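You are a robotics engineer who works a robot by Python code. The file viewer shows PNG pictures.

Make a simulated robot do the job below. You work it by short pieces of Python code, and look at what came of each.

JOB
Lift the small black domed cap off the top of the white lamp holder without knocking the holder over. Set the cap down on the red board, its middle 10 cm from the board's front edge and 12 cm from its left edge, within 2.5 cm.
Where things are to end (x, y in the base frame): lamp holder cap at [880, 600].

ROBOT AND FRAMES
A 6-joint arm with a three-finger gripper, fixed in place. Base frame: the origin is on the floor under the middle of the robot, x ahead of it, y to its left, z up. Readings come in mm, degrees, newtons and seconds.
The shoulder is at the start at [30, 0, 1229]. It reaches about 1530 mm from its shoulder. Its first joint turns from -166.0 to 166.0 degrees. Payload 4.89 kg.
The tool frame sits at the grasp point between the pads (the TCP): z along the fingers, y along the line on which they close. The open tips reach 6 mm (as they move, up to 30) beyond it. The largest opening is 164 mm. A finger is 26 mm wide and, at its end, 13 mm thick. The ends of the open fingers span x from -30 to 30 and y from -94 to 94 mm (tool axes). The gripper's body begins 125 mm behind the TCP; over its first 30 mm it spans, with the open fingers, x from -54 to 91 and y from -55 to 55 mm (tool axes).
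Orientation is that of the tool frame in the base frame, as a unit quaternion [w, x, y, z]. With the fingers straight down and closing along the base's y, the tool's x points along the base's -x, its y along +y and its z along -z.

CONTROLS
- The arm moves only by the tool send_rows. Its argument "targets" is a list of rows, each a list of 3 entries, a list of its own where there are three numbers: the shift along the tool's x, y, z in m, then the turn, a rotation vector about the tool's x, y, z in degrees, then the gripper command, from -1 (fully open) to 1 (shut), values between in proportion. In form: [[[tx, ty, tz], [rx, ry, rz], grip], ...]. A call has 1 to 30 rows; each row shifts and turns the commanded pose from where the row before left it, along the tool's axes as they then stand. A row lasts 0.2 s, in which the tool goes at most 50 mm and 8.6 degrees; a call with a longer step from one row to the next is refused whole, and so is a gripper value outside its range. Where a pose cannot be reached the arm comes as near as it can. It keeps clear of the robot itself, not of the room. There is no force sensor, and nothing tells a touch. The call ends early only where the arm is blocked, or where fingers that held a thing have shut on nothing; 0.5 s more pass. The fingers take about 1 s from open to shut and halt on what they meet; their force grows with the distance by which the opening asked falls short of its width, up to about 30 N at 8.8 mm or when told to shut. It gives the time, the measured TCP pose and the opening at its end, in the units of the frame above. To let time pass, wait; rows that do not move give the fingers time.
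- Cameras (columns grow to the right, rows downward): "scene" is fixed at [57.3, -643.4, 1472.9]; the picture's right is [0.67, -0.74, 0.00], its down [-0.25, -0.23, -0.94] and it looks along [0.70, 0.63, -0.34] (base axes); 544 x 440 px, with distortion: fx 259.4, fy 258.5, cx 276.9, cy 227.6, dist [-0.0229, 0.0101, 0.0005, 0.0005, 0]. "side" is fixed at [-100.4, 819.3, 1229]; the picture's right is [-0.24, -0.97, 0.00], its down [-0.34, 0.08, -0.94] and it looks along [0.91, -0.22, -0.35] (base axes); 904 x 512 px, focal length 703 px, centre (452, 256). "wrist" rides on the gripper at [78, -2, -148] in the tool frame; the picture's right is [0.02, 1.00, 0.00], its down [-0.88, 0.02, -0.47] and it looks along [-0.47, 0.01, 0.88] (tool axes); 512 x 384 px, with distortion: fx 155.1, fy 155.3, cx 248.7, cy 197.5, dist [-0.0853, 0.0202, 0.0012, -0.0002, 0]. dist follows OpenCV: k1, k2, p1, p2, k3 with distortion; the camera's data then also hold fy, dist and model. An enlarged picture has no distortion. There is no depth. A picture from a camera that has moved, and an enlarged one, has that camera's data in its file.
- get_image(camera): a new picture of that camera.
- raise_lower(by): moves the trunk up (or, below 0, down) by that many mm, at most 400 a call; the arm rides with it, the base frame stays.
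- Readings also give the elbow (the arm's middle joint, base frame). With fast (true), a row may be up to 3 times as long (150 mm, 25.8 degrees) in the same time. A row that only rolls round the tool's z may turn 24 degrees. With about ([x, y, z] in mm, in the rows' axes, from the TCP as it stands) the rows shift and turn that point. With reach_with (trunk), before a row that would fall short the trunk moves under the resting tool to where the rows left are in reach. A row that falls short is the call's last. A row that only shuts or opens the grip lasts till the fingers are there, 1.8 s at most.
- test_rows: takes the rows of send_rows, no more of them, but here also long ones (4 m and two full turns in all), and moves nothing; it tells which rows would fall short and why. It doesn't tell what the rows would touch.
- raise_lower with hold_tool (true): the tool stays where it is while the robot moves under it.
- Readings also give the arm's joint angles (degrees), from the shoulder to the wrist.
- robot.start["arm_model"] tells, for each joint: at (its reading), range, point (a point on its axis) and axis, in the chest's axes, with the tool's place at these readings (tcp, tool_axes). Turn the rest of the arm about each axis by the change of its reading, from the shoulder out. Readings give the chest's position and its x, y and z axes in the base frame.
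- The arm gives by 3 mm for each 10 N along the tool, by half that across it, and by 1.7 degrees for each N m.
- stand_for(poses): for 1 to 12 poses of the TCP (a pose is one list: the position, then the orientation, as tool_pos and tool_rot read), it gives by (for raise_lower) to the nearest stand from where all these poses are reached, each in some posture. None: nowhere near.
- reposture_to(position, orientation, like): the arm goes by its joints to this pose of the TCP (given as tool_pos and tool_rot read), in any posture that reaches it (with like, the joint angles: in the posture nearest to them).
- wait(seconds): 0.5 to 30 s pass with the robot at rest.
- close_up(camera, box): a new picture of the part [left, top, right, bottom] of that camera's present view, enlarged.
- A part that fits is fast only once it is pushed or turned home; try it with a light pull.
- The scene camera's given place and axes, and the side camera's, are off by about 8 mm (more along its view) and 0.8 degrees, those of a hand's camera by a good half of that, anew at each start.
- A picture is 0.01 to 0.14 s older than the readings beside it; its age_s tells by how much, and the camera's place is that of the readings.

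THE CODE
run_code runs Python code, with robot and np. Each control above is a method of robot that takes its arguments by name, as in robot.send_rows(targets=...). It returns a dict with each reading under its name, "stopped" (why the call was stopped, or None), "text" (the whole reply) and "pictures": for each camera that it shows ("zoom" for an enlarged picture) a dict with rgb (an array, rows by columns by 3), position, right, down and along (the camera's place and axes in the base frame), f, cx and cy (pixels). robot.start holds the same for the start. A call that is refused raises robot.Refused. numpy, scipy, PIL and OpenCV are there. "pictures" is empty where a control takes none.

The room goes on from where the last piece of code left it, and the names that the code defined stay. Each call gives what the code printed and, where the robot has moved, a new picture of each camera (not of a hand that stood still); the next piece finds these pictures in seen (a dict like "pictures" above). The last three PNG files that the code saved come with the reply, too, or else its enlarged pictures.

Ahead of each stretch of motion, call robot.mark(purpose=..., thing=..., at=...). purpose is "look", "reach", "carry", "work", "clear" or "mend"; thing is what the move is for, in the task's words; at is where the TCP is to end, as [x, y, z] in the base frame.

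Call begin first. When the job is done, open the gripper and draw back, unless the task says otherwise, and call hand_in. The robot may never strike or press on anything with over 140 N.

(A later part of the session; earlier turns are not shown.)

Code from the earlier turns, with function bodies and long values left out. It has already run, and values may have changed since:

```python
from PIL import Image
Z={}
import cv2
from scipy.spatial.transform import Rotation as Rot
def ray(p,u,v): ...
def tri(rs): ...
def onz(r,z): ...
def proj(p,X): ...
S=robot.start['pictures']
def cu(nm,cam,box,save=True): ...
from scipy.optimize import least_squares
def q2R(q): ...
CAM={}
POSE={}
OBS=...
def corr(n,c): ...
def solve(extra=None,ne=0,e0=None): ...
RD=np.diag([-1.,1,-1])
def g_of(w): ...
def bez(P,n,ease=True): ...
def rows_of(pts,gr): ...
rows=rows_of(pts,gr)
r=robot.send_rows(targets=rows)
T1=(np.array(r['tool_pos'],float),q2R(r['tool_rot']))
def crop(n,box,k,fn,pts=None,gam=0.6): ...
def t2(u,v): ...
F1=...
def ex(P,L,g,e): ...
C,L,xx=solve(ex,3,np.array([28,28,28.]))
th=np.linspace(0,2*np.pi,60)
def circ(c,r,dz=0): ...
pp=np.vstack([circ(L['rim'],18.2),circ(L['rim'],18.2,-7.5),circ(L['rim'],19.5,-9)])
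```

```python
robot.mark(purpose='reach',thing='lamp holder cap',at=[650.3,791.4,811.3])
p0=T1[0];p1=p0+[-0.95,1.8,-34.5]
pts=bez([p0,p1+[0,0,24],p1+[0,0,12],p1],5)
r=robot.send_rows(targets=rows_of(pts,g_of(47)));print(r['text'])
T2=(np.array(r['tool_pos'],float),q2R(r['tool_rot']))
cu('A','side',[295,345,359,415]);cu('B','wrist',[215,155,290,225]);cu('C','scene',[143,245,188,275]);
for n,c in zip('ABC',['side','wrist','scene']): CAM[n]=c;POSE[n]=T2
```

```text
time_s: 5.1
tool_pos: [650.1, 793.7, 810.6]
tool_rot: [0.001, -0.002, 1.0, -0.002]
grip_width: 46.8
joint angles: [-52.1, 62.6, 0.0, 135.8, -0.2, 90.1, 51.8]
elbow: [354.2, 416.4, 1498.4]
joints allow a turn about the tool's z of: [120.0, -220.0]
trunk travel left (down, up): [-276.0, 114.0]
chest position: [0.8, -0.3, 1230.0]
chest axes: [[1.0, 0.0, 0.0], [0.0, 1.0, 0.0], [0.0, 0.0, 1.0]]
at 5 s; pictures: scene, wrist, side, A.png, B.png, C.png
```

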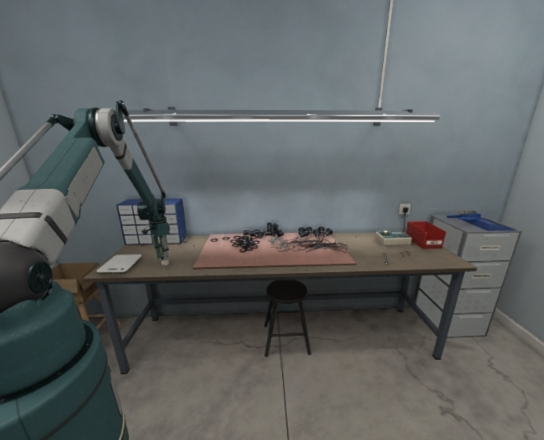

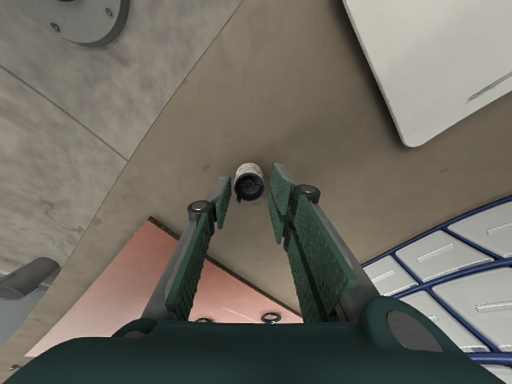

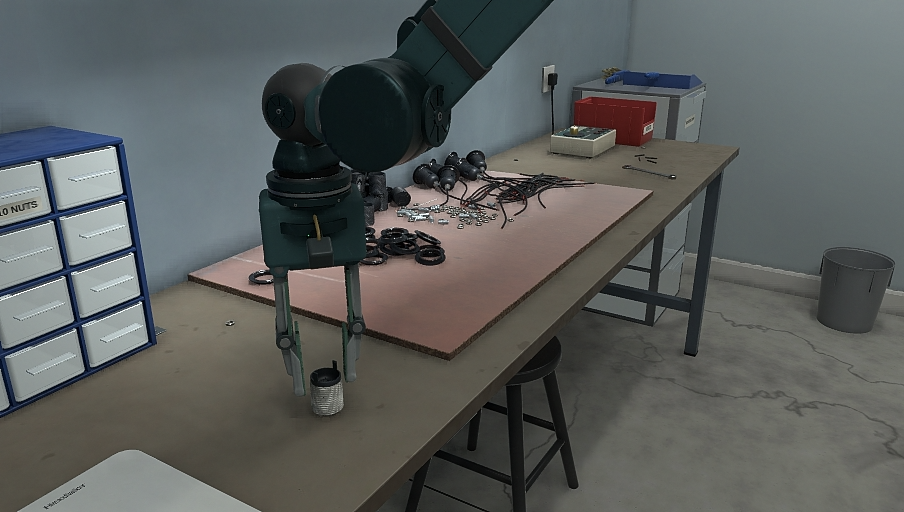

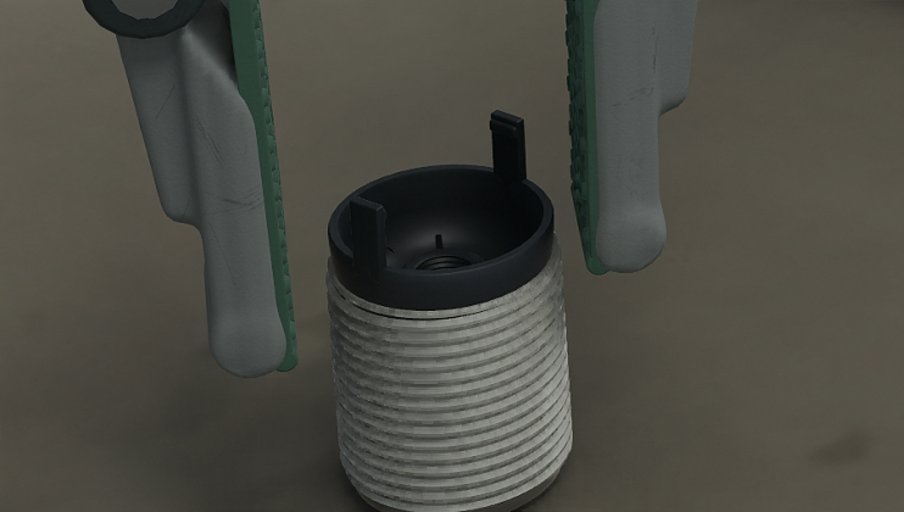

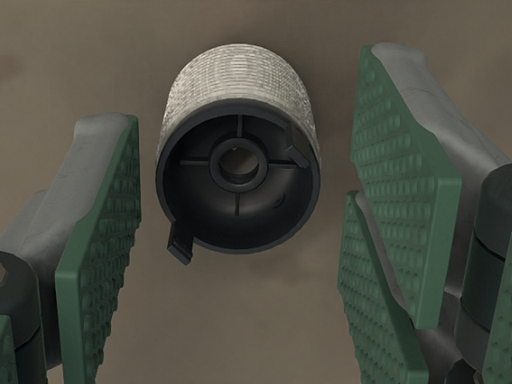

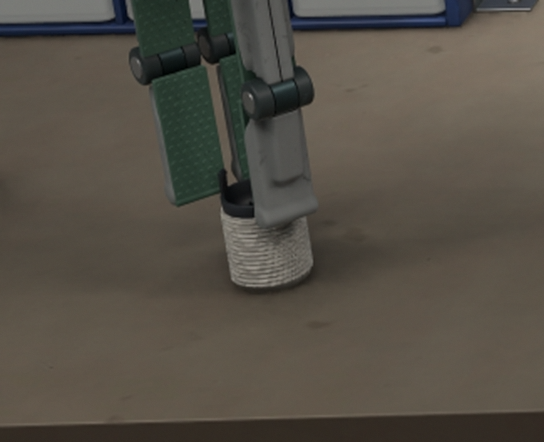

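```python
PA,PB,PC=[corr(n,C) for n in 'ABC']
# wrist-based tool offset
def f(d):
    p=dict(PB);p['position']=p['position']+d[:3]
    r=list(proj(p,L['rim'])-[238,181])+list(proj(p,L['tabF'])-[179,255])+list(proj(p,L['tabN'])-[298,157])
    for n,P,u,v,t,s in [('A',PA,292,370,'o',1),('A',PA,592,273,'s',1),('B',p,137,116,'s',1),('B',p,141,222,'s',-1),('B',p,362,47,'o',1),('B',p,351,158,'i',1),('B',p,348,192,'i',-1),('B',p,337,287,'o',-1),('C',PC,177,206,'o',1)]:
        pt={'s':[s*13.17,-d[3]-.25,d[4]],'o':[s*30.06,d[3]-.25,d[4]],'i':[s*4,d[3]-.25,d[4]]}[t]
        r+=list(proj(P,T2[0]+d[:3]+T2[1]@pt)-[u,v])
    return np.r_[r,(d[4]-28.9)*5]
s=least_squares(f,[0,0,0,24,29]);print(s.x,s.fun)
print('rim in tool',T2[1].T@(L['rim']-T2[0]-s.x[:3]))
crop('B',[100,20,400,320],3,'t2.png');crop('C',[150,140,350,300],4,'c2.png')
```

```text
[ 0.75 -0.65  0.01 24.44 29.34] [-0.82  1.78 -0.08  0.37 -0.94 -0.06  1.15 -1.64 -0.5   0.35 -1.03  1.73 -1.22  0.2  -0.49  1.02 -0.06  2.   -0.04 -0.45  2.01 -0.65  2.59  1.12
  2.21]
rim in tool [ 0.6  -1.8  23.06]
at 5 s; pictures: t2.png, c2.png
```

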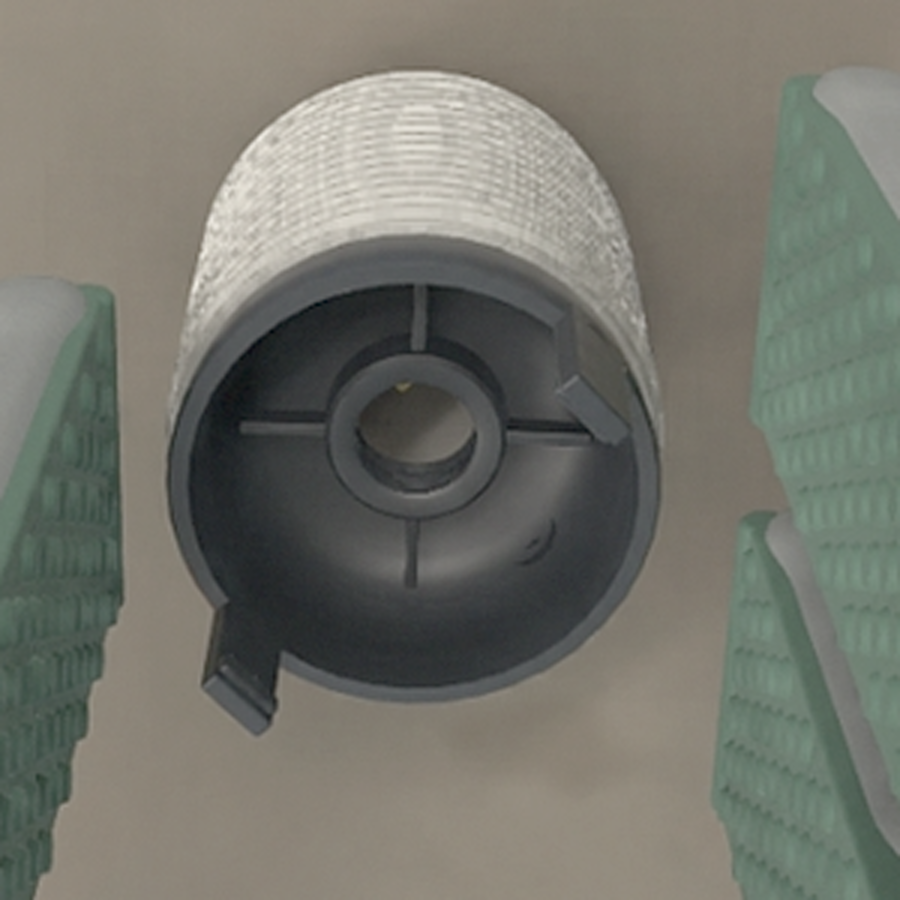

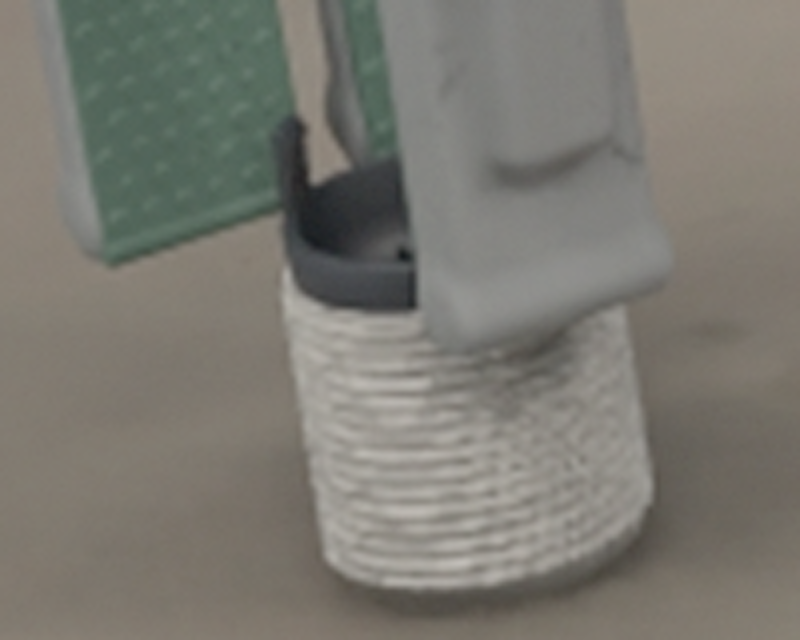

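```python
robot.mark(purpose='reach',thing='lamp holder cap',at=[650,792,812])
rows=[[[0.0003,-0.0014,-0.0015],[0,0,0],g_of(47)],[[0,0,0],[0,0,0],g_of(39)],[[0,0,0],[0,0,0],g_of(31)]]
r=robot.send_rows(targets=rows);print(r['text'])
T3=(np.array(r['tool_pos'],float),q2R(r['tool_rot']))
cu('D','side',[295,350,359,420]);cu('E','wrist',[215,155,290,225]);cu('F','scene',[143,245,188,275]);
for n,c in zip('DEF',['side','wrist','scene']): CAM[n]=c;POSE[n]=T3
```

```text
time_s: 6.4
tool_pos: [650.7, 791.3, 815.2]
tool_rot: [0.001, -0.002, 1.0, -0.002]
grip_width: 36.0
joint angles: [-52.0, 62.3, 0.0, 135.9, -0.2, 90.1, 51.8]
elbow: [354.3, 412.8, 1503.0]
joints allow a turn about the tool's z of: [120.0, -220.0]
trunk travel left (down, up): [-276.0, 114.0]
chest position: [0.7, -0.4, 1230.0]
chest axes: [[1.0, 0.0, 0.0], [0.0, 1.0, 0.0], [0.0, 0.0, 1.0]]
at 6 s; pictures: scene, wrist, side, D.png, E.png, F.png
```

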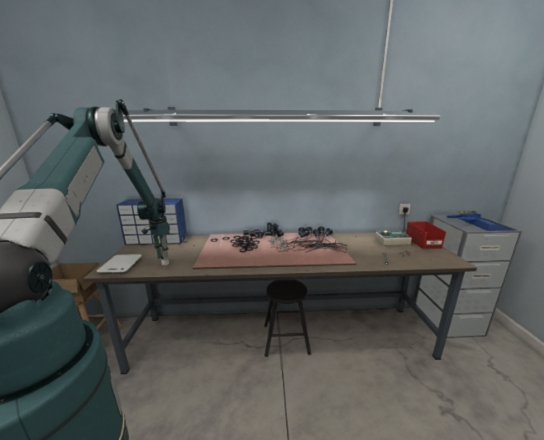

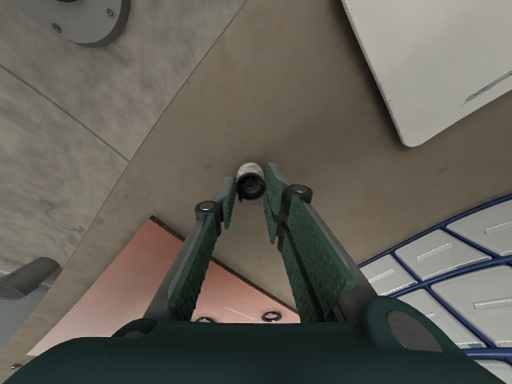

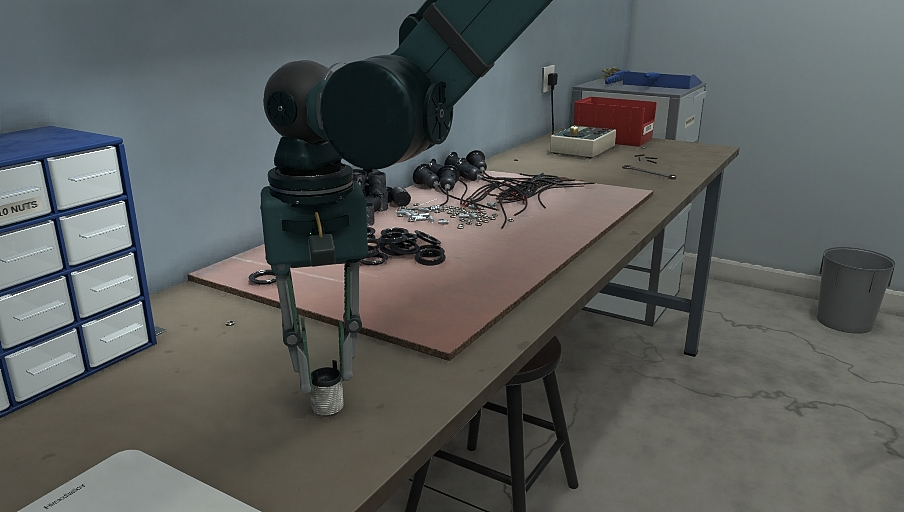

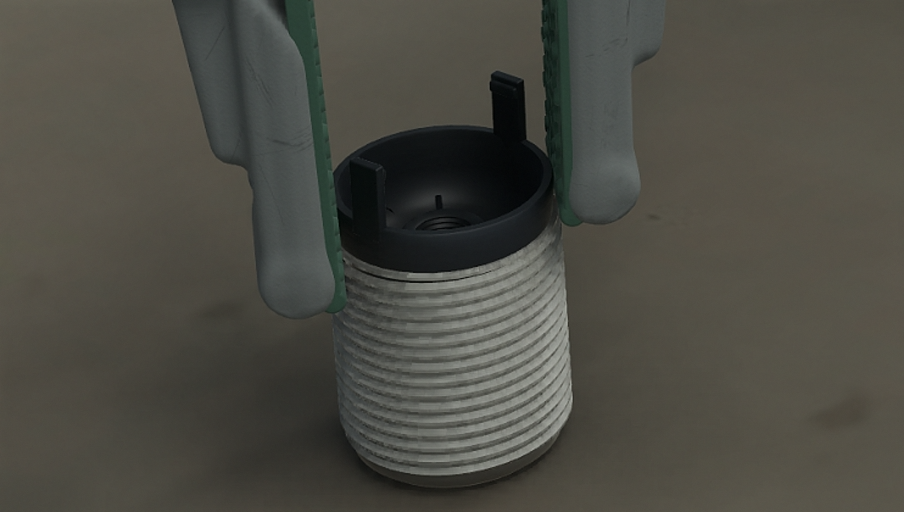

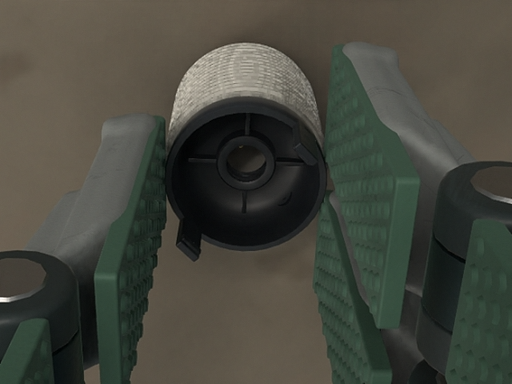

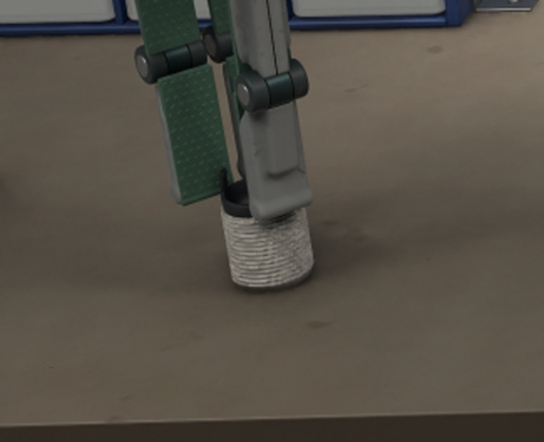

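```python
PA,PB,PC=[corr(n,C) for n in 'DEF']
def f(d):
    p=dict(PB);p['position']=p['position']+d[:3]
    r=list(proj(p,L['rim'])-[246,179])+list(proj(p,L['tabF'])-[188,251])+list(proj(p,L['tabN'])-[306,154])
    for n,P,u,v,t,s in [('A',PA,341,312,'o',1),('A',PA,565,226,'s',1),('B',p,163,118,'s',1),('B',p,165,224,'s',-1),('B',p,334,47,'o',1),('B',p,325,158,'i',1),('B',p,313,287,'o',-1),('C',PC,185,205,'o',1)]:
        pt={'s':[s*13.17,-d[3]-.25,d[4]],'o':[s*30.06,d[3]-.25,d[4]],'i':[s*4,d[3]-.25,d[4]]}[t]
        r+=list(proj(P,T3[0]+d[:3]+T3[1]@pt)-[u,v])
    return np.r_[r,(d[4]-28.9)*5]
s=least_squares(f,[0,0,0,19,29]);print(s.x,s.fun)
rimT=T3[1].T@(L['rim']-T3[0]-s.x[:3]);print('rim in tool',rimT)
G=T3[0]+s.x[:3];print(G)
```

```text
[ 0.84  0.09 -0.99 18.37 30.6 ] [-0.04  1.05 -0.07  1.45  0.61  0.03  0.48 -1.59 -1.71 -0.16  0.85  4.08  0.83  3.02  1.39  3.9   1.32  5.57  3.11  3.54  2.31  2.    8.51]
rim in tool [ 1.29 -0.12 26.64]
[651.54 791.39 814.21]
at 6 s; pictures: none, as the robot has not moved
```

```python
for n in 'ctBE': print(n,POSE[n][1].T@(Z[n]['position']-POSE[n][0]),Z[n]['position'],Z[n]['along'],Z[n]['f'],Z[n]['cx'],Z[n]['cy'])
s=least_squares(lambda d:f(d)[:-1],[0,0,0,19,29]);print(s.x,s.fun)
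rimT=T3[1].T@(L['rim']-T3[0]-s.x[:3]);print('rim in tool',rimT, 'depth',s.x[4]-rimT[2])
for k,v in seen.items(): print(k,v['position'])
print(tri([ray(corr('A',C),292,370),ray(corr('C',C),177,206)]),tri([ray(PA,341,312),ray(PC,185,205)]))
crop('F',[150,140,350,300],4,'c2.png')
```

```text
c [  78.6   -1.5 -148.7] [ 222.6  615.2 1184.5] [ 0.47  0.01 -0.88] 1178.8 -107.1 -186.2
t [  77.01   -0.78 -147.35] [573.9 789.1 993. ] [ 0.48  0.01 -0.88] 782.9 235.9 243.7
B [  78.7    -1.09 -150.45] [571.1 792.9 960.9] [ 0.47  0.01 -0.88] 841.8 234.9 233.7
E [  78.91   -1.57 -147.45] [571.5 790.  962.5] [ 0.47  0.01 -0.88] 841.8 234.9 233.7
[-0.3   0.06  1.8  18.46 32.83] [-0.19  0.47  0.71 -0.29 -0.57 -0.16  0.35 -0.81 -0.5   0.34  1.23  0.5   1.17 -1.36  0.69  0.96  0.76  1.67  2.69 -1.25 -0.19  1.72]
rim in tool [ 0.15 -0.09 29.43] depth 3.3952824580022565
scene [  57.3 -643.4 1472.9]
wrist [571.5 790.  962.5]
side [-100.4  819.3 1229. ]
(array([619.62, 817.26, 781.76]), [np.float64(0.224767940733066), np.float64(0.22476794073279566)]) (array([620.42, 809.47, 784.32]), [np.float64(0.4603587022180962), np.float64(0.46035870221789676)])
at 6 s; pictures: c2.png
```

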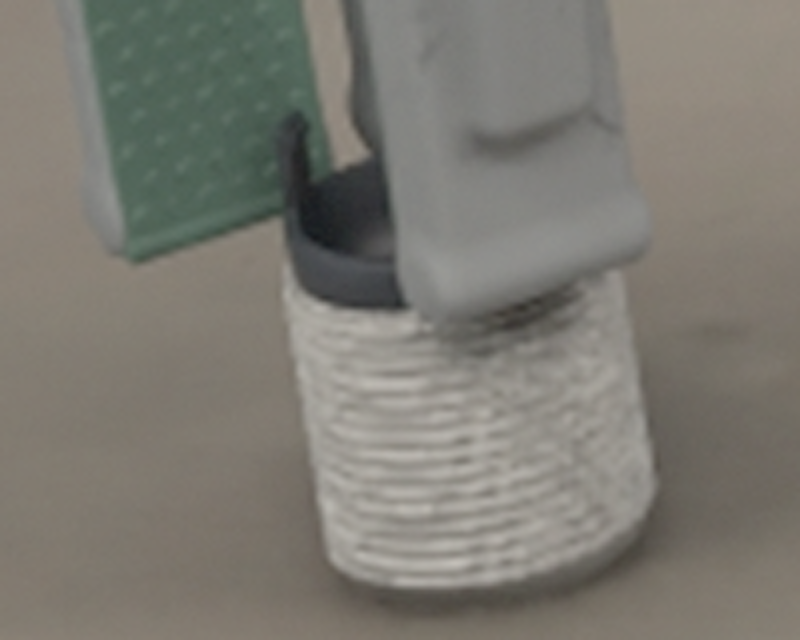

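```python
robot.mark(purpose='carry',thing='lamp holder cap',at=[882,601,795])
p0=np.array([650.5,791.3,813.]);p1=p0+[0,0,36]
r=robot.send_rows(targets=rows_of(bez([p0,p1],5),g_of(31)));print(r['text'])
T4=(np.array(r['tool_pos'],float),q2R(r['tool_rot']))
cu('G','side',[285,325,369,420]);cu('H','wrist',[215,155,290,225]);cu('I','scene',[143,243,188,273]);
for n,c in zip('GHI',['side','wrist','scene']): CAM[n]=c;POSE[n]=T4
```

```text
time_s: 7.7
tool_pos: [649.5, 792.3, 850.5]
tool_rot: [0.001, -0.002, 1.0, -0.003]
grip_width: 36.0
joint angles: [-52.1, 59.8, 0.0, 133.9, -0.2, 90.2, 51.8]
elbow: [345.6, 404.8, 1529.2]
joints allow a turn about the tool's z of: [120.0, -220.0]
trunk travel left (down, up): [-276.0, 114.0]
chest position: [0.8, -0.5, 1230.0]
chest axes: [[1.0, 0.0, -0.0001], [0.0, 1.0, 0.0], [0.0001, 0.0, 1.0]]
at 8 s; pictures: scene, wrist, side, G.png, H.png, I.png
```

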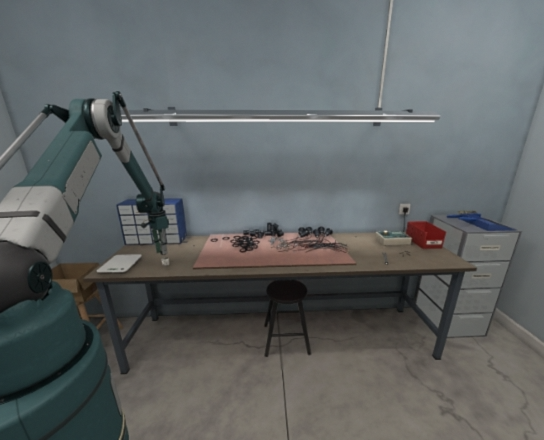

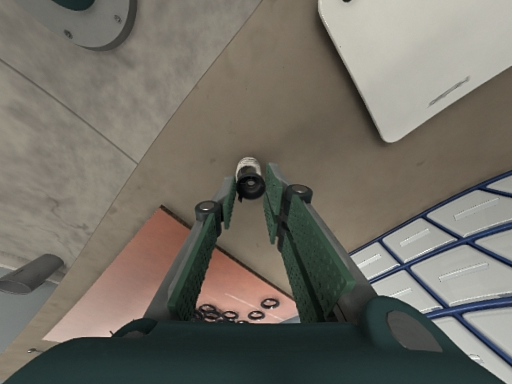

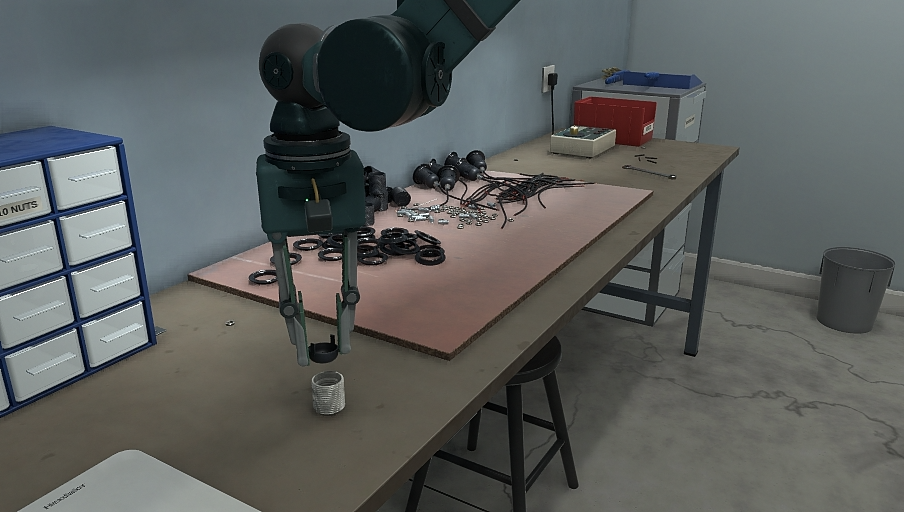

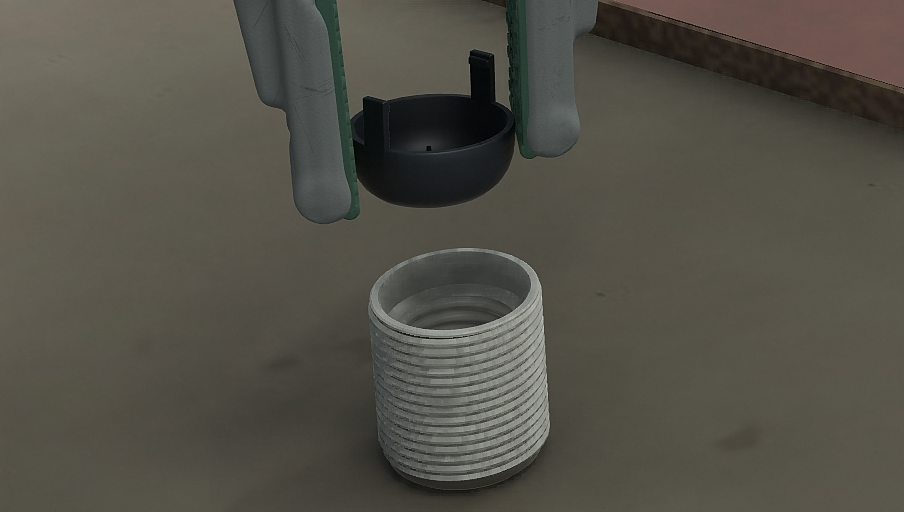

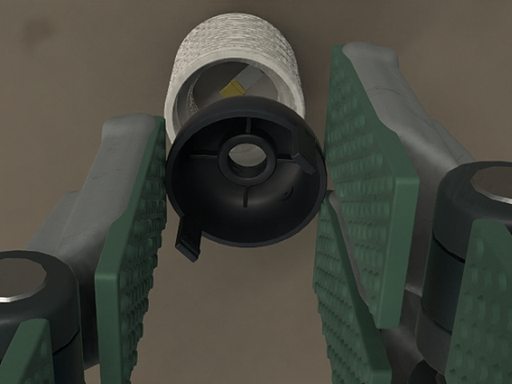

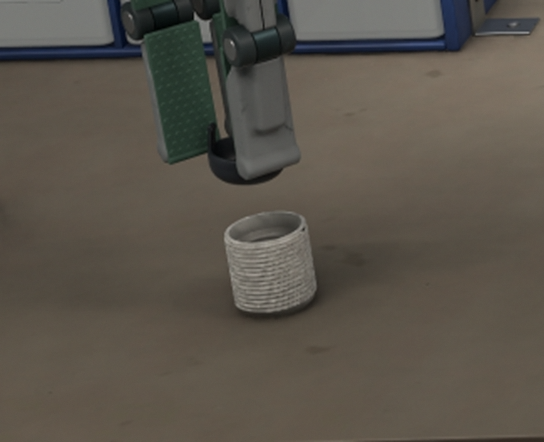

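```python
cu('J','side',[295,320,355,380],False);CAM['J']='side';POSE['J']=T4
cu('K','wrist',[222,160,282,205],False);CAM['K']='wrist';POSE['K']=T4
crop('J',[280,100,600,400],3,'J2.png');crop('K',[100,60,400,360],3,'K2.png');crop('I',[150,90,350,250],4,'I2.png')
```

```text
at 8 s; pictures: J2.png, K2.png, I2.png
```

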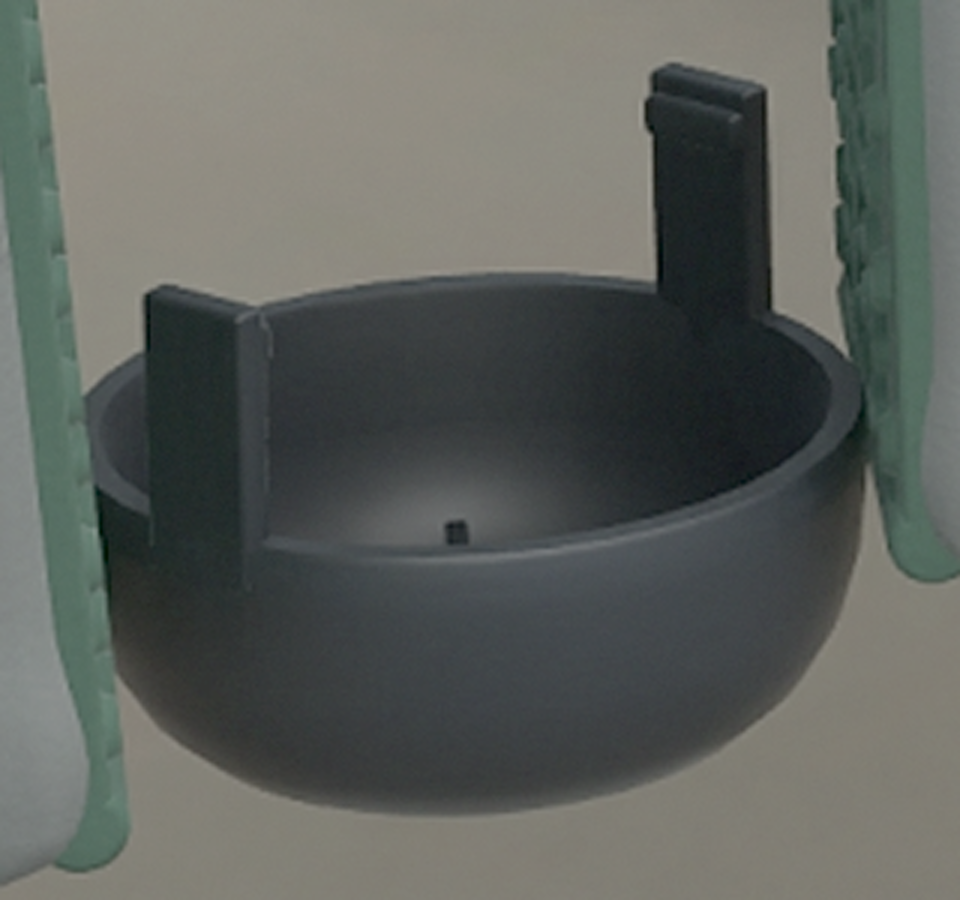

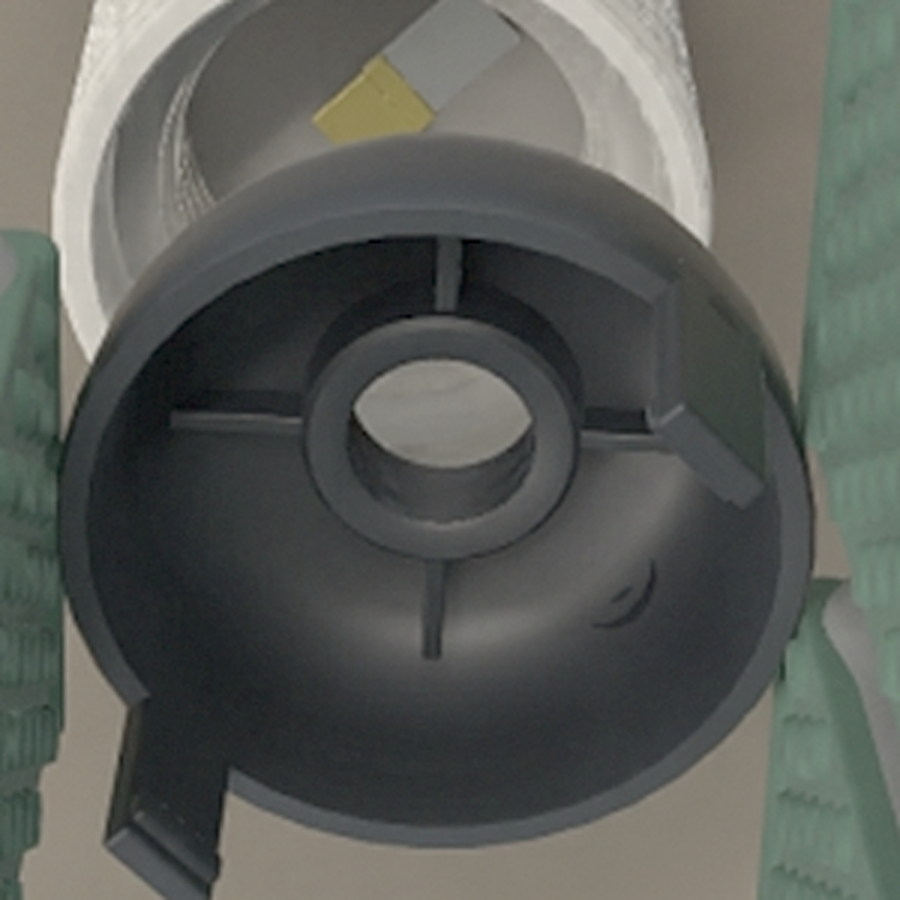

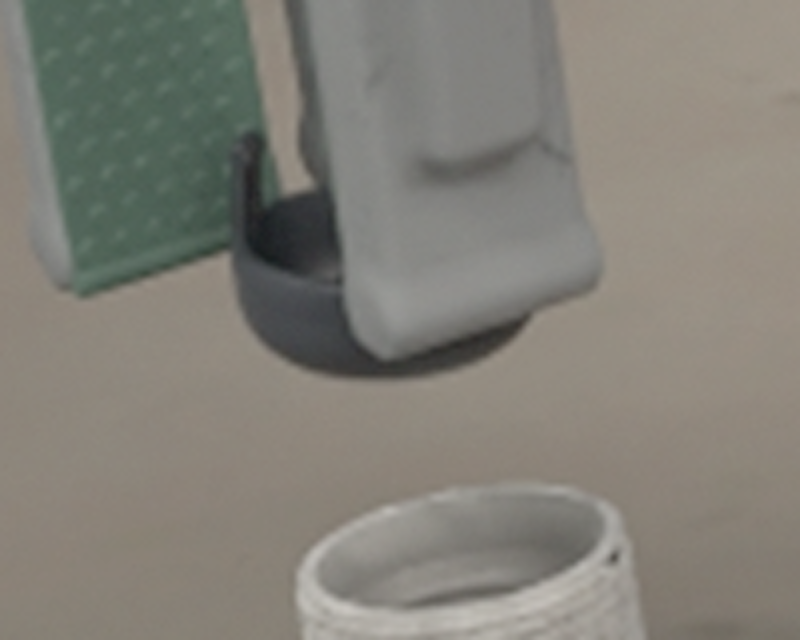

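```python
PJ,PK=corr('J',C),corr('K',C)
j2=lambda u,v:(280+(u+.5)/3-.5,100+(v+.5)/3-.5)
k2=lambda u,v:(100+(u+.5)/3-.5,60+(v+.5)/3-.5)
rj=[j2(*p) for p in [(520,271),(400,279),(300,296),(640,279),(820,338),(864,400),(800,477),(650,538),(450,563),(300,554),(110,497),(110,372)]]
rk=[k2(*p) for p in [(440,208),(300,235),(150,340),(62,520),(90,650),(300,826),(440,848),(620,808),(760,680),(811,530),(600,242)]]
tt=np.linspace(0,2*np.pi,1500)
def f(x):
    R=Rot.from_rotvec(np.radians(x[3:6])).as_matrix();c=x[:3]
    ci=c+np.stack([x[6]*np.cos(tt),x[6]*np.sin(tt),0*tt],1)@R.T
    pk=dict(PK);pk['position']=PK['position']+x[7:10]
    r=list(x[7:10]/1.0)
    for P,ps in((PJ,rj),(pk,rk)):
        q=proj(P,ci);r+=[np.min(np.linalg.norm(q-p,axis=1)) for p in ps]
    for k,a,b in(('tabF',j2(708,79),k2(163,862)),('tabN',j2(203,301),k2(708,457))):
        X=c+R@(L[k]-L['rim']);r+=list(proj(PJ,X)-a)+list(proj(pk,X)-b)
    return r
s=least_squares(f,[650,793,823,0,7,0,18.1,0,0,0],diff_step=None);print(s.x,s.cost)
cc=s.x[:3];Rc=Rot.from_rotvec(np.radians(s.x[3:6])).as_matrix();pk=dict(PK);pk['position']=PK['position']+s.x[7:10]
for D in (9,10,11,14,15,16,17): print(D,proj(pk,cc+Rc@[4.8,0,-D]),k2(441,523),k2(441,468))
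def rows_pose(pts,Rs,gr):
    out=[];gr=np.broadcast_to(gr,(len(pts)-1,))
    for i in range(len(pts)-1):
        out.append([[float(v) for v in Rs[i].T@(pts[i+1]-pts[i])/1000],[float(v) for v in np.degrees(Rot.from_matrix(Rs[i].T@Rs[i+1]).as_rotvec())],float(gr[i])])
    return out
print(proj(corr('J',C),[883,601.5,750]), proj(S['side'],[883,601.5,750]))
cu('M','side',[370,260,510,365]);
```

```text
[651.5  791.74 823.68   1.89   6.06  -0.27  17.97   1.2   -0.87   1.33] 44.97240249898203
9 [245.8  237.51] (246.66666666666666, 234.0) (246.66666666666666, 215.66666666666666)
10 [246.01 234.19] (246.66666666666666, 234.0) (246.66666666666666, 215.66666666666666)
11 [246.21 230.89] (246.66666666666666, 234.0) (246.66666666666666, 215.66666666666666)
14 [246.82 221.17] (246.66666666666666, 234.0) (246.66666666666666, 215.66666666666666)
15 [247.02 217.98] (246.66666666666666, 234.0) (246.66666666666666, 215.66666666666666)
16 [247.22 214.82] (246.66666666666666, 234.0) (246.66666666666666, 215.66666666666666)
17 [247.41 211.68] (246.66666666666666, 234.0) (246.66666666666666, 215.66666666666666)
[1406.7  -112.43] [436.97 313.8 ]
at 8 s; pictures: M.png
```

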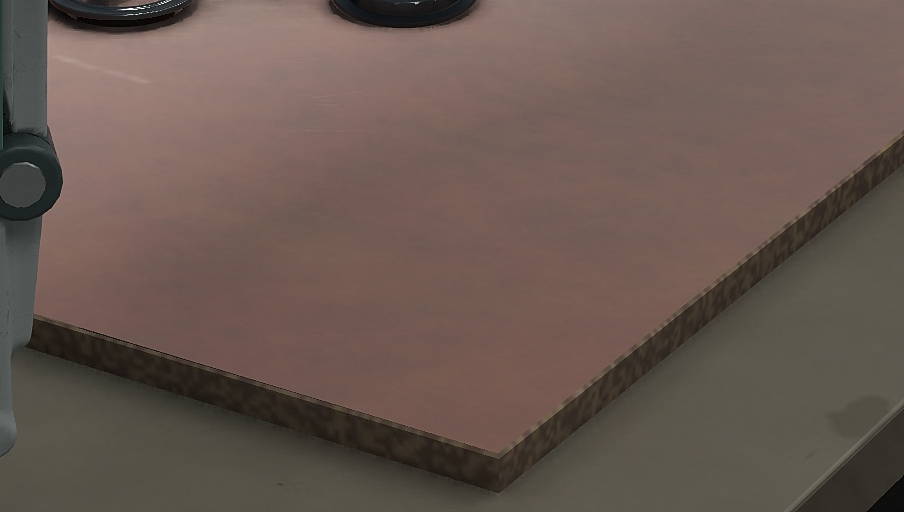

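```python
p0=np.array([650.5,792.3,850.]);p1=np.array([879.3,602.1,793.3])
n=15
pts=bez([p0,p0+[60,-50,25],p1+[-15,12,95],p1+[0,0,55],p1],n)
Rs=[Rot.from_rotvec(np.radians([0,-6*a,0])).as_matrix()@RD for a in np.interp(np.arange(n+1),[0,1,11,n],[0,0,1,1])]
rows=rows_pose(pts,Rs,g_of(31))
print(pts)
t=robot.test_rows(targets=rows);print(t['text'])
if 'every row is in reach' in t['text']:
    robot.mark(purpose='carry',thing='lamp holder cap',at=[float(v) for v in p1])
    r=robot.send_rows(targets=rows);print(r['text'])
    T5=(np.array(r['tool_pos'],float),q2R(r['tool_rot']))
    cu('N','side',[405,275,469,335]);cu('O','wrist',[215,155,290,225])
    u,v=proj(S['scene'],[883,601.5,770]);cu('P','scene',[u-22,v-15,u+22,v+15])
    for n_,c in zip('NOP',['side','wrist','scene']): CAM[n_]=c;POSE[n_]=T5
```

```text
[[650.5  792.3  850.  ]
 [653.69 789.64 851.28]
 [662.77 782.08 854.48]
 [676.96 770.25 858.56]
 [695.41 754.88 862.74]
 [717.22 736.71 866.44]
 [741.45 716.53 869.16]
 [767.17 695.12 870.44]
 [793.36 673.33 869.73]
 [818.96 652.05 866.29]
 [842.64 632.39 859.  ]
 [862.28 616.12 846.26]
 [874.38 606.13 827.9 ]
 [878.53 602.73 809.85]
 [879.26 602.13 797.65]
 [879.3  602.1  793.3 ]]
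every row is in reach
time_s: 11.1
tool_pos: [876.8, 601.2, 793.2]
tool_rot: [0.055, 0.0, 0.998, -0.002]
grip_width: 36.0
joint angles: [-36.5, 64.4, 0.0, 136.3, -3.8, 85.0, 36.7]
elbow: [460.2, 319.6, 1483.0]
joints allow a turn about the tool's z of: [130.0, -200.0]
trunk travel left (down, up): [-276.0, 114.0]
chest position: [0.8, -0.3, 1230.0]
chest axes: [[1.0, 0.0, 0.0], [0.0, 1.0, -0.0001], [0.0, 0.0001, 1.0]]
at 11 s; pictures: scene, wrist, side, N.png, O.png, P.png
```

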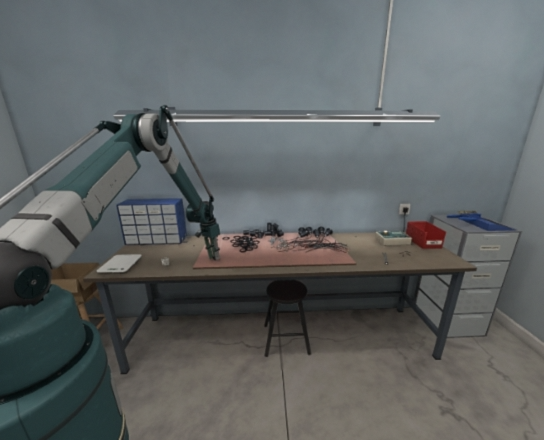

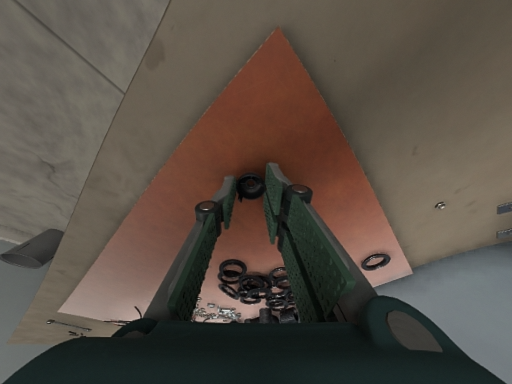

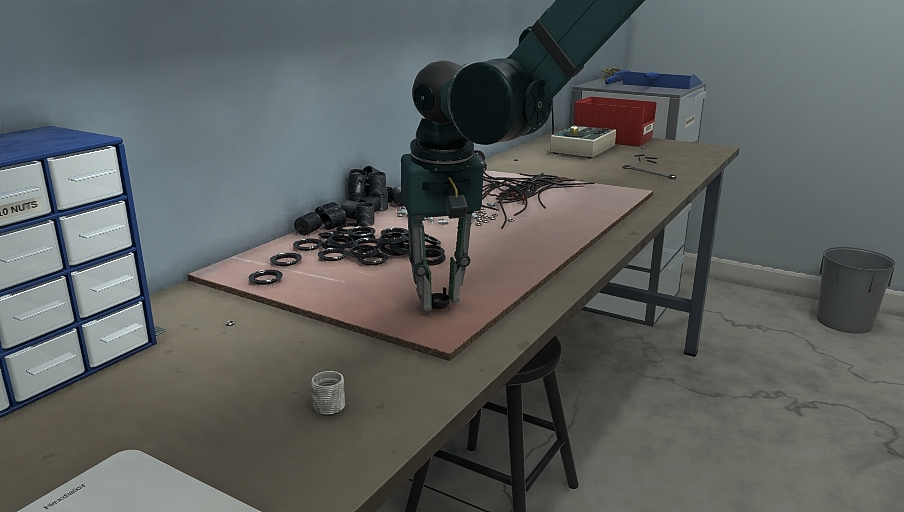

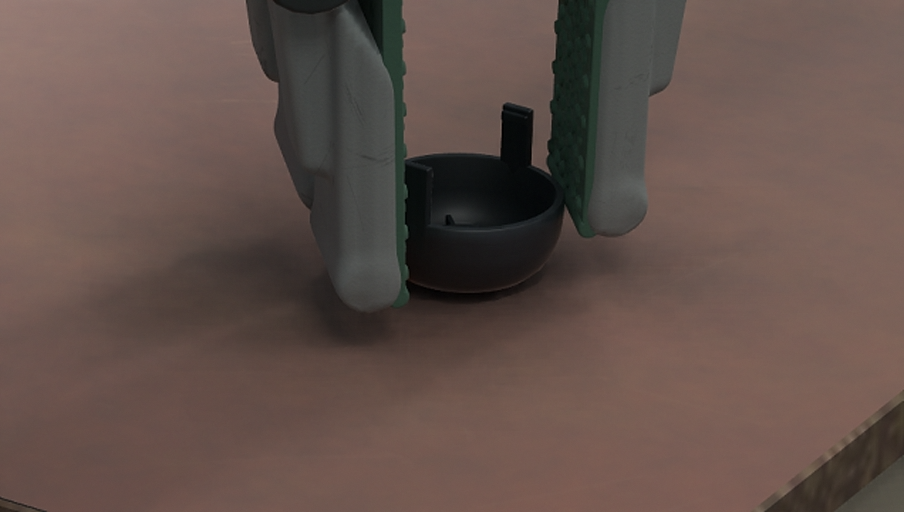

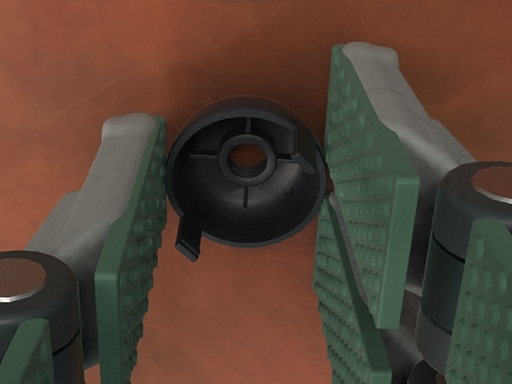

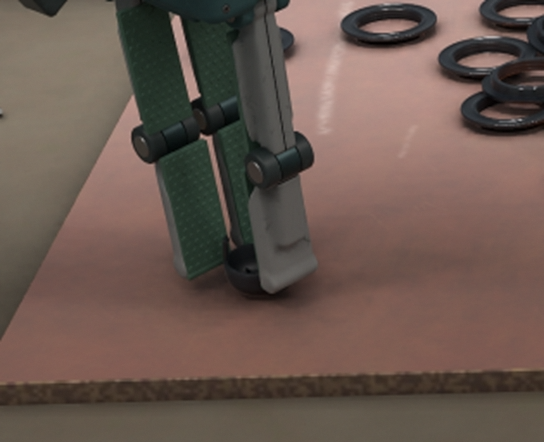

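```python
PN,PO,PP=[corr(n,C) for n in 'NOP']
print('tabF',tri([ray(PN,518,106),ray(PO,188,253)]))
print('tabN',tri([ray(PN,417,165),ray(PO,305,164),ray(PP,226,237)]))
print('rim',tri([ray(PN,468,192),ray(PO,246,181)]))
print('tip',tri([ray(PN,404,306),ray(PP,190,279),ray(PO,334,47)]))
cu('Q','wrist',[250,10,310,55]);CAM['Q']='wrist';POSE['Q']=T5
cu('R','wrist',[355,190,460,290]);CAM['R']='wrist';POSE['R']=T5
```

```text
tabF (array([891.47, 587.05, 778.38]), [np.float64(0.35269261550005), np.float64(0.35269261550002673)])
tabN (array([868.22, 611.31, 779.19]), [np.float64(0.3220814545079869), np.float64(0.628782659142012), np.float64(0.5848523124219454)])
rim (array([878.75, 599.58, 767.9 ]), [np.float64(0.42066984957730746), np.float64(0.42066984957716996)])
tip (array([849.9 , 617.72, 760.61]), [np.float64(0.45481181299155016), np.float64(0.5346994173314213), np.float64(0.15345054175115297)])
at 11 s; pictures: Q.png, R.png
```

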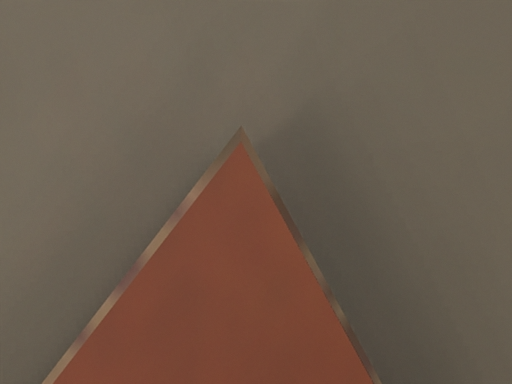

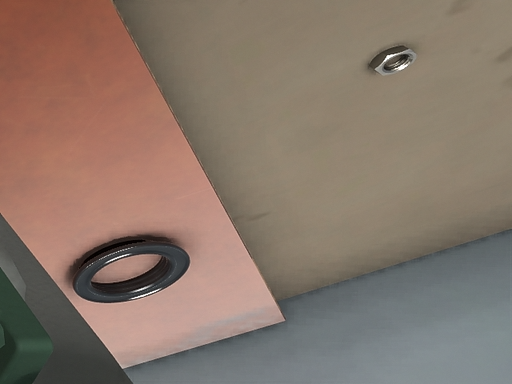

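```python
PQ,PR=corr('Q',C),corr('R',C)
def sh(p,d): p=dict(p);p['position']=p['position']+d;return p
def f(d):
    return np.r_[proj(sh(PQ,d),L['FL'])-[241,125],proj(sh(PR,d),L['BL'])-[286,321],proj(sh(PR,d),L['nut'])-[394,62],proj(sh(PR,d),L['ring1'])-[132,273]]
s=least_squares(f,[0,0,0]);print(s.x,s.fun)
po=sh(PO,s.x)
print('tabF',tri([ray(PN,518,106),ray(po,188,253)]))
print('tabN',tri([ray(PN,417,165),ray(po,305,164)]))
```

```text
[ 1.89 -0.85 -0.16] [-2.9   2.1   3.46 -3.84  7.96 -4.26  1.45 -1.79]
tabF (array([894.24, 586.25, 777.09]), [np.float64(0.21748101450527546), np.float64(0.21748101450532403)])
tabN (array([869.93, 610.8 , 778.34]), [np.float64(0.18185622005549393), np.float64(0.181856220055387)])
at 11 s; pictures: none, as the robot has not moved
```

```python
R5=Rs[-1]
robot.mark(purpose='carry',thing='lamp holder cap',at=[878,601,791])
p0=np.array([878,601.2,793.2]);p1=p0+[0,0,-2.0]
r=robot.send_rows(targets=rows_pose(np.array([p0,p1]),[R5]*2,g_of(31)));print(r['tool_pos'],r['grip_width'])
p2=p1+[-45,-25,135]
robot.mark(purpose='clear',thing='lamp holder cap',at=[float(v) for v in p2])
up=bez([p1,p1+[0,0,50],p1+[0,0,100],p2],7)
rows=[[[0,0,0],[0,0,0],g_of(66)]]+rows_pose(up,[R5]*8,np.linspace(g_of(72),-1,7))
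r=robot.send_rows(targets=rows);print(r['text'])
T6=(np.array(r['tool_pos'],float),q2R(r['tool_rot']))
cu('S','side',[405,275,469,335])
w=robot.get_image(camera='wrist')['pictures']['wrist'];u,v=proj(w,[880,600,765]);cu('T','wrist',[u-30,v-22,u+30,v+22])
u,v=proj(S['scene'],[883,601.5,770]);cu('U','scene',[u-22,v-15,u+22,v+15])
for n_,c in zip('STU',['side','wrist','scene']): CAM[n_]=c;POSE[n_]=T6
```

```text
[876.7, 601.2, 792.8] 36.0
time_s: 14.1
tool_pos: [832.5, 576.6, 925.6]
tool_rot: [0.052, 0.0, 0.999, -0.001]
grip_width: 163.9
joint angles: [-36.8, 51.6, 0.0, 133.3, -3.7, 85.2, 36.9]
elbow: [403.1, 279.9, 1598.6]
joints allow a turn about the tool's z of: [130.0, -210.0]
trunk travel left (down, up): [-276.0, 114.0]
chest position: [0.8, -0.3, 1230.0]
chest axes: [[1.0, 0.0, -0.0001], [0.0, 1.0, -0.0001], [0.0001, 0.0001, 1.0]]
at 14 s; pictures: scene, wrist, side, S.png, T.png, U.png
```

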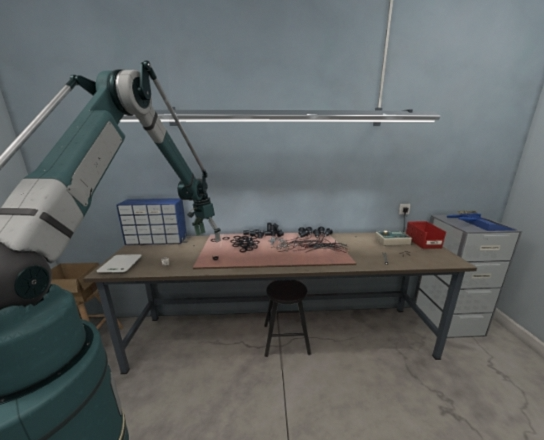

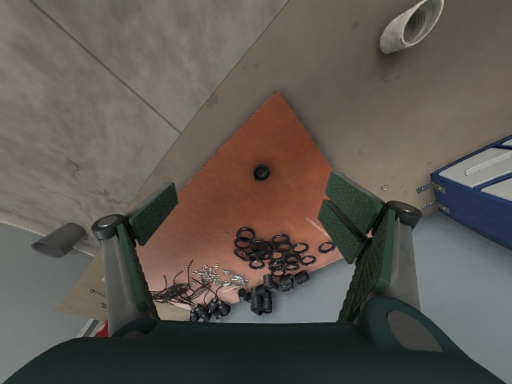

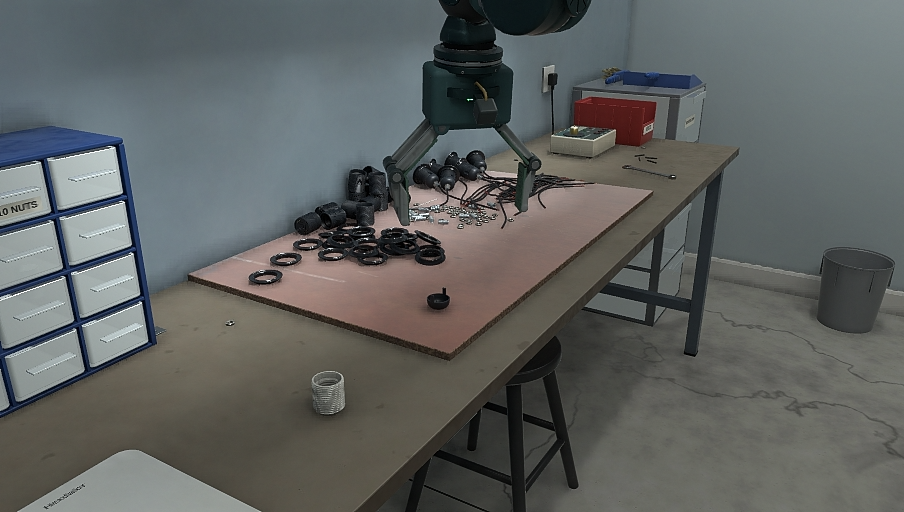

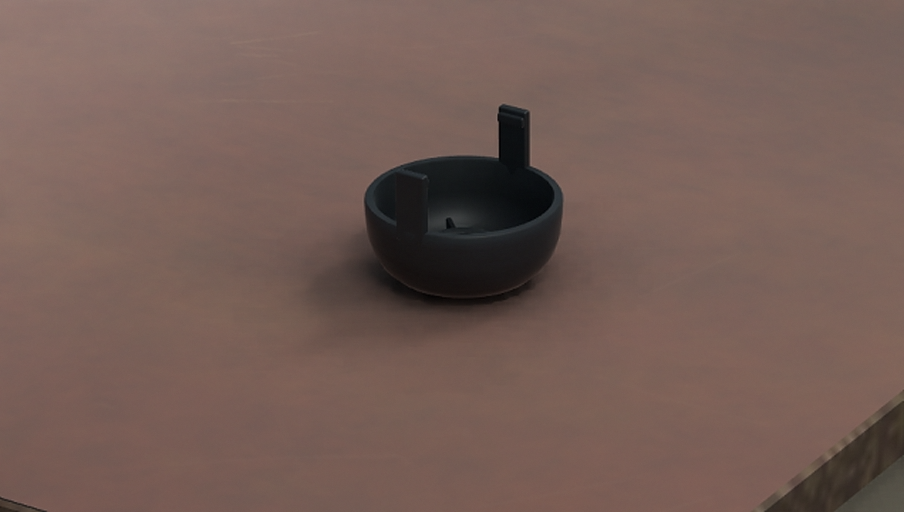

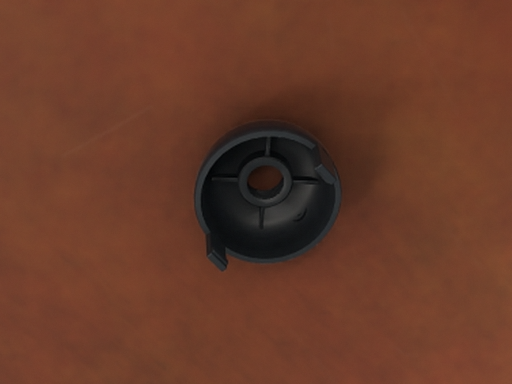

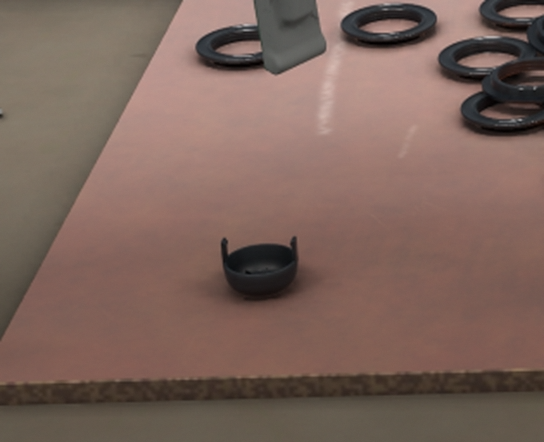

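```python
X,e=tri([ray(corr('S',C),464,196),ray(corr('T',C),268,197),ray(corr('U',C),261,260)]);print(X,e)
a=L['BL']-L['FL'];b=L['FR']-L['FL']
print('from front',(X-L['FL'])@a/np.linalg.norm(a),'from left',(X-L['FL'])@b/np.linalg.norm(b))
cu('V','side',[295,352,359,420]);
```

```text
[879.49 599.81 766.43] [np.float64(0.24242534238085908), np.float64(0.7231052307504866), np.float64(0.5715871952338198)]
from front 92.60433619397438 from left 117.19327951831525
at 14 s; pictures: V.png
```

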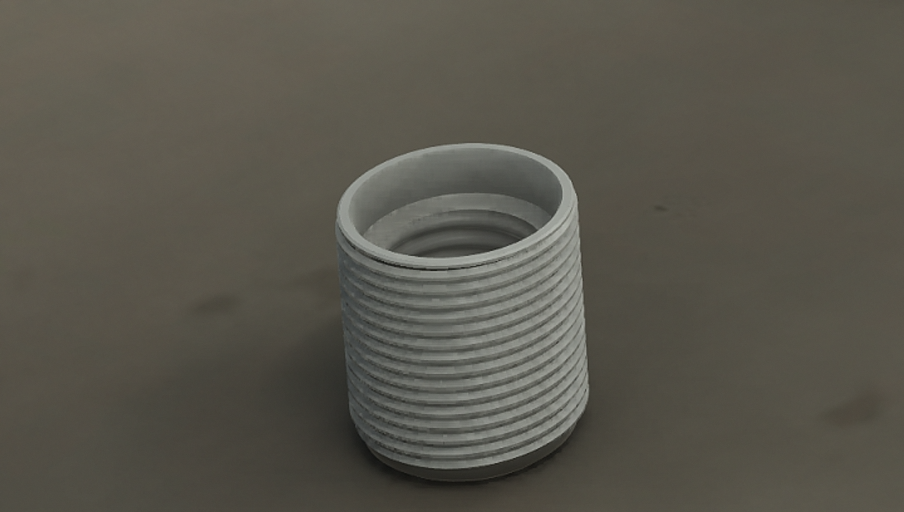

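Request:
hand_in()

```text
Handed in.
```

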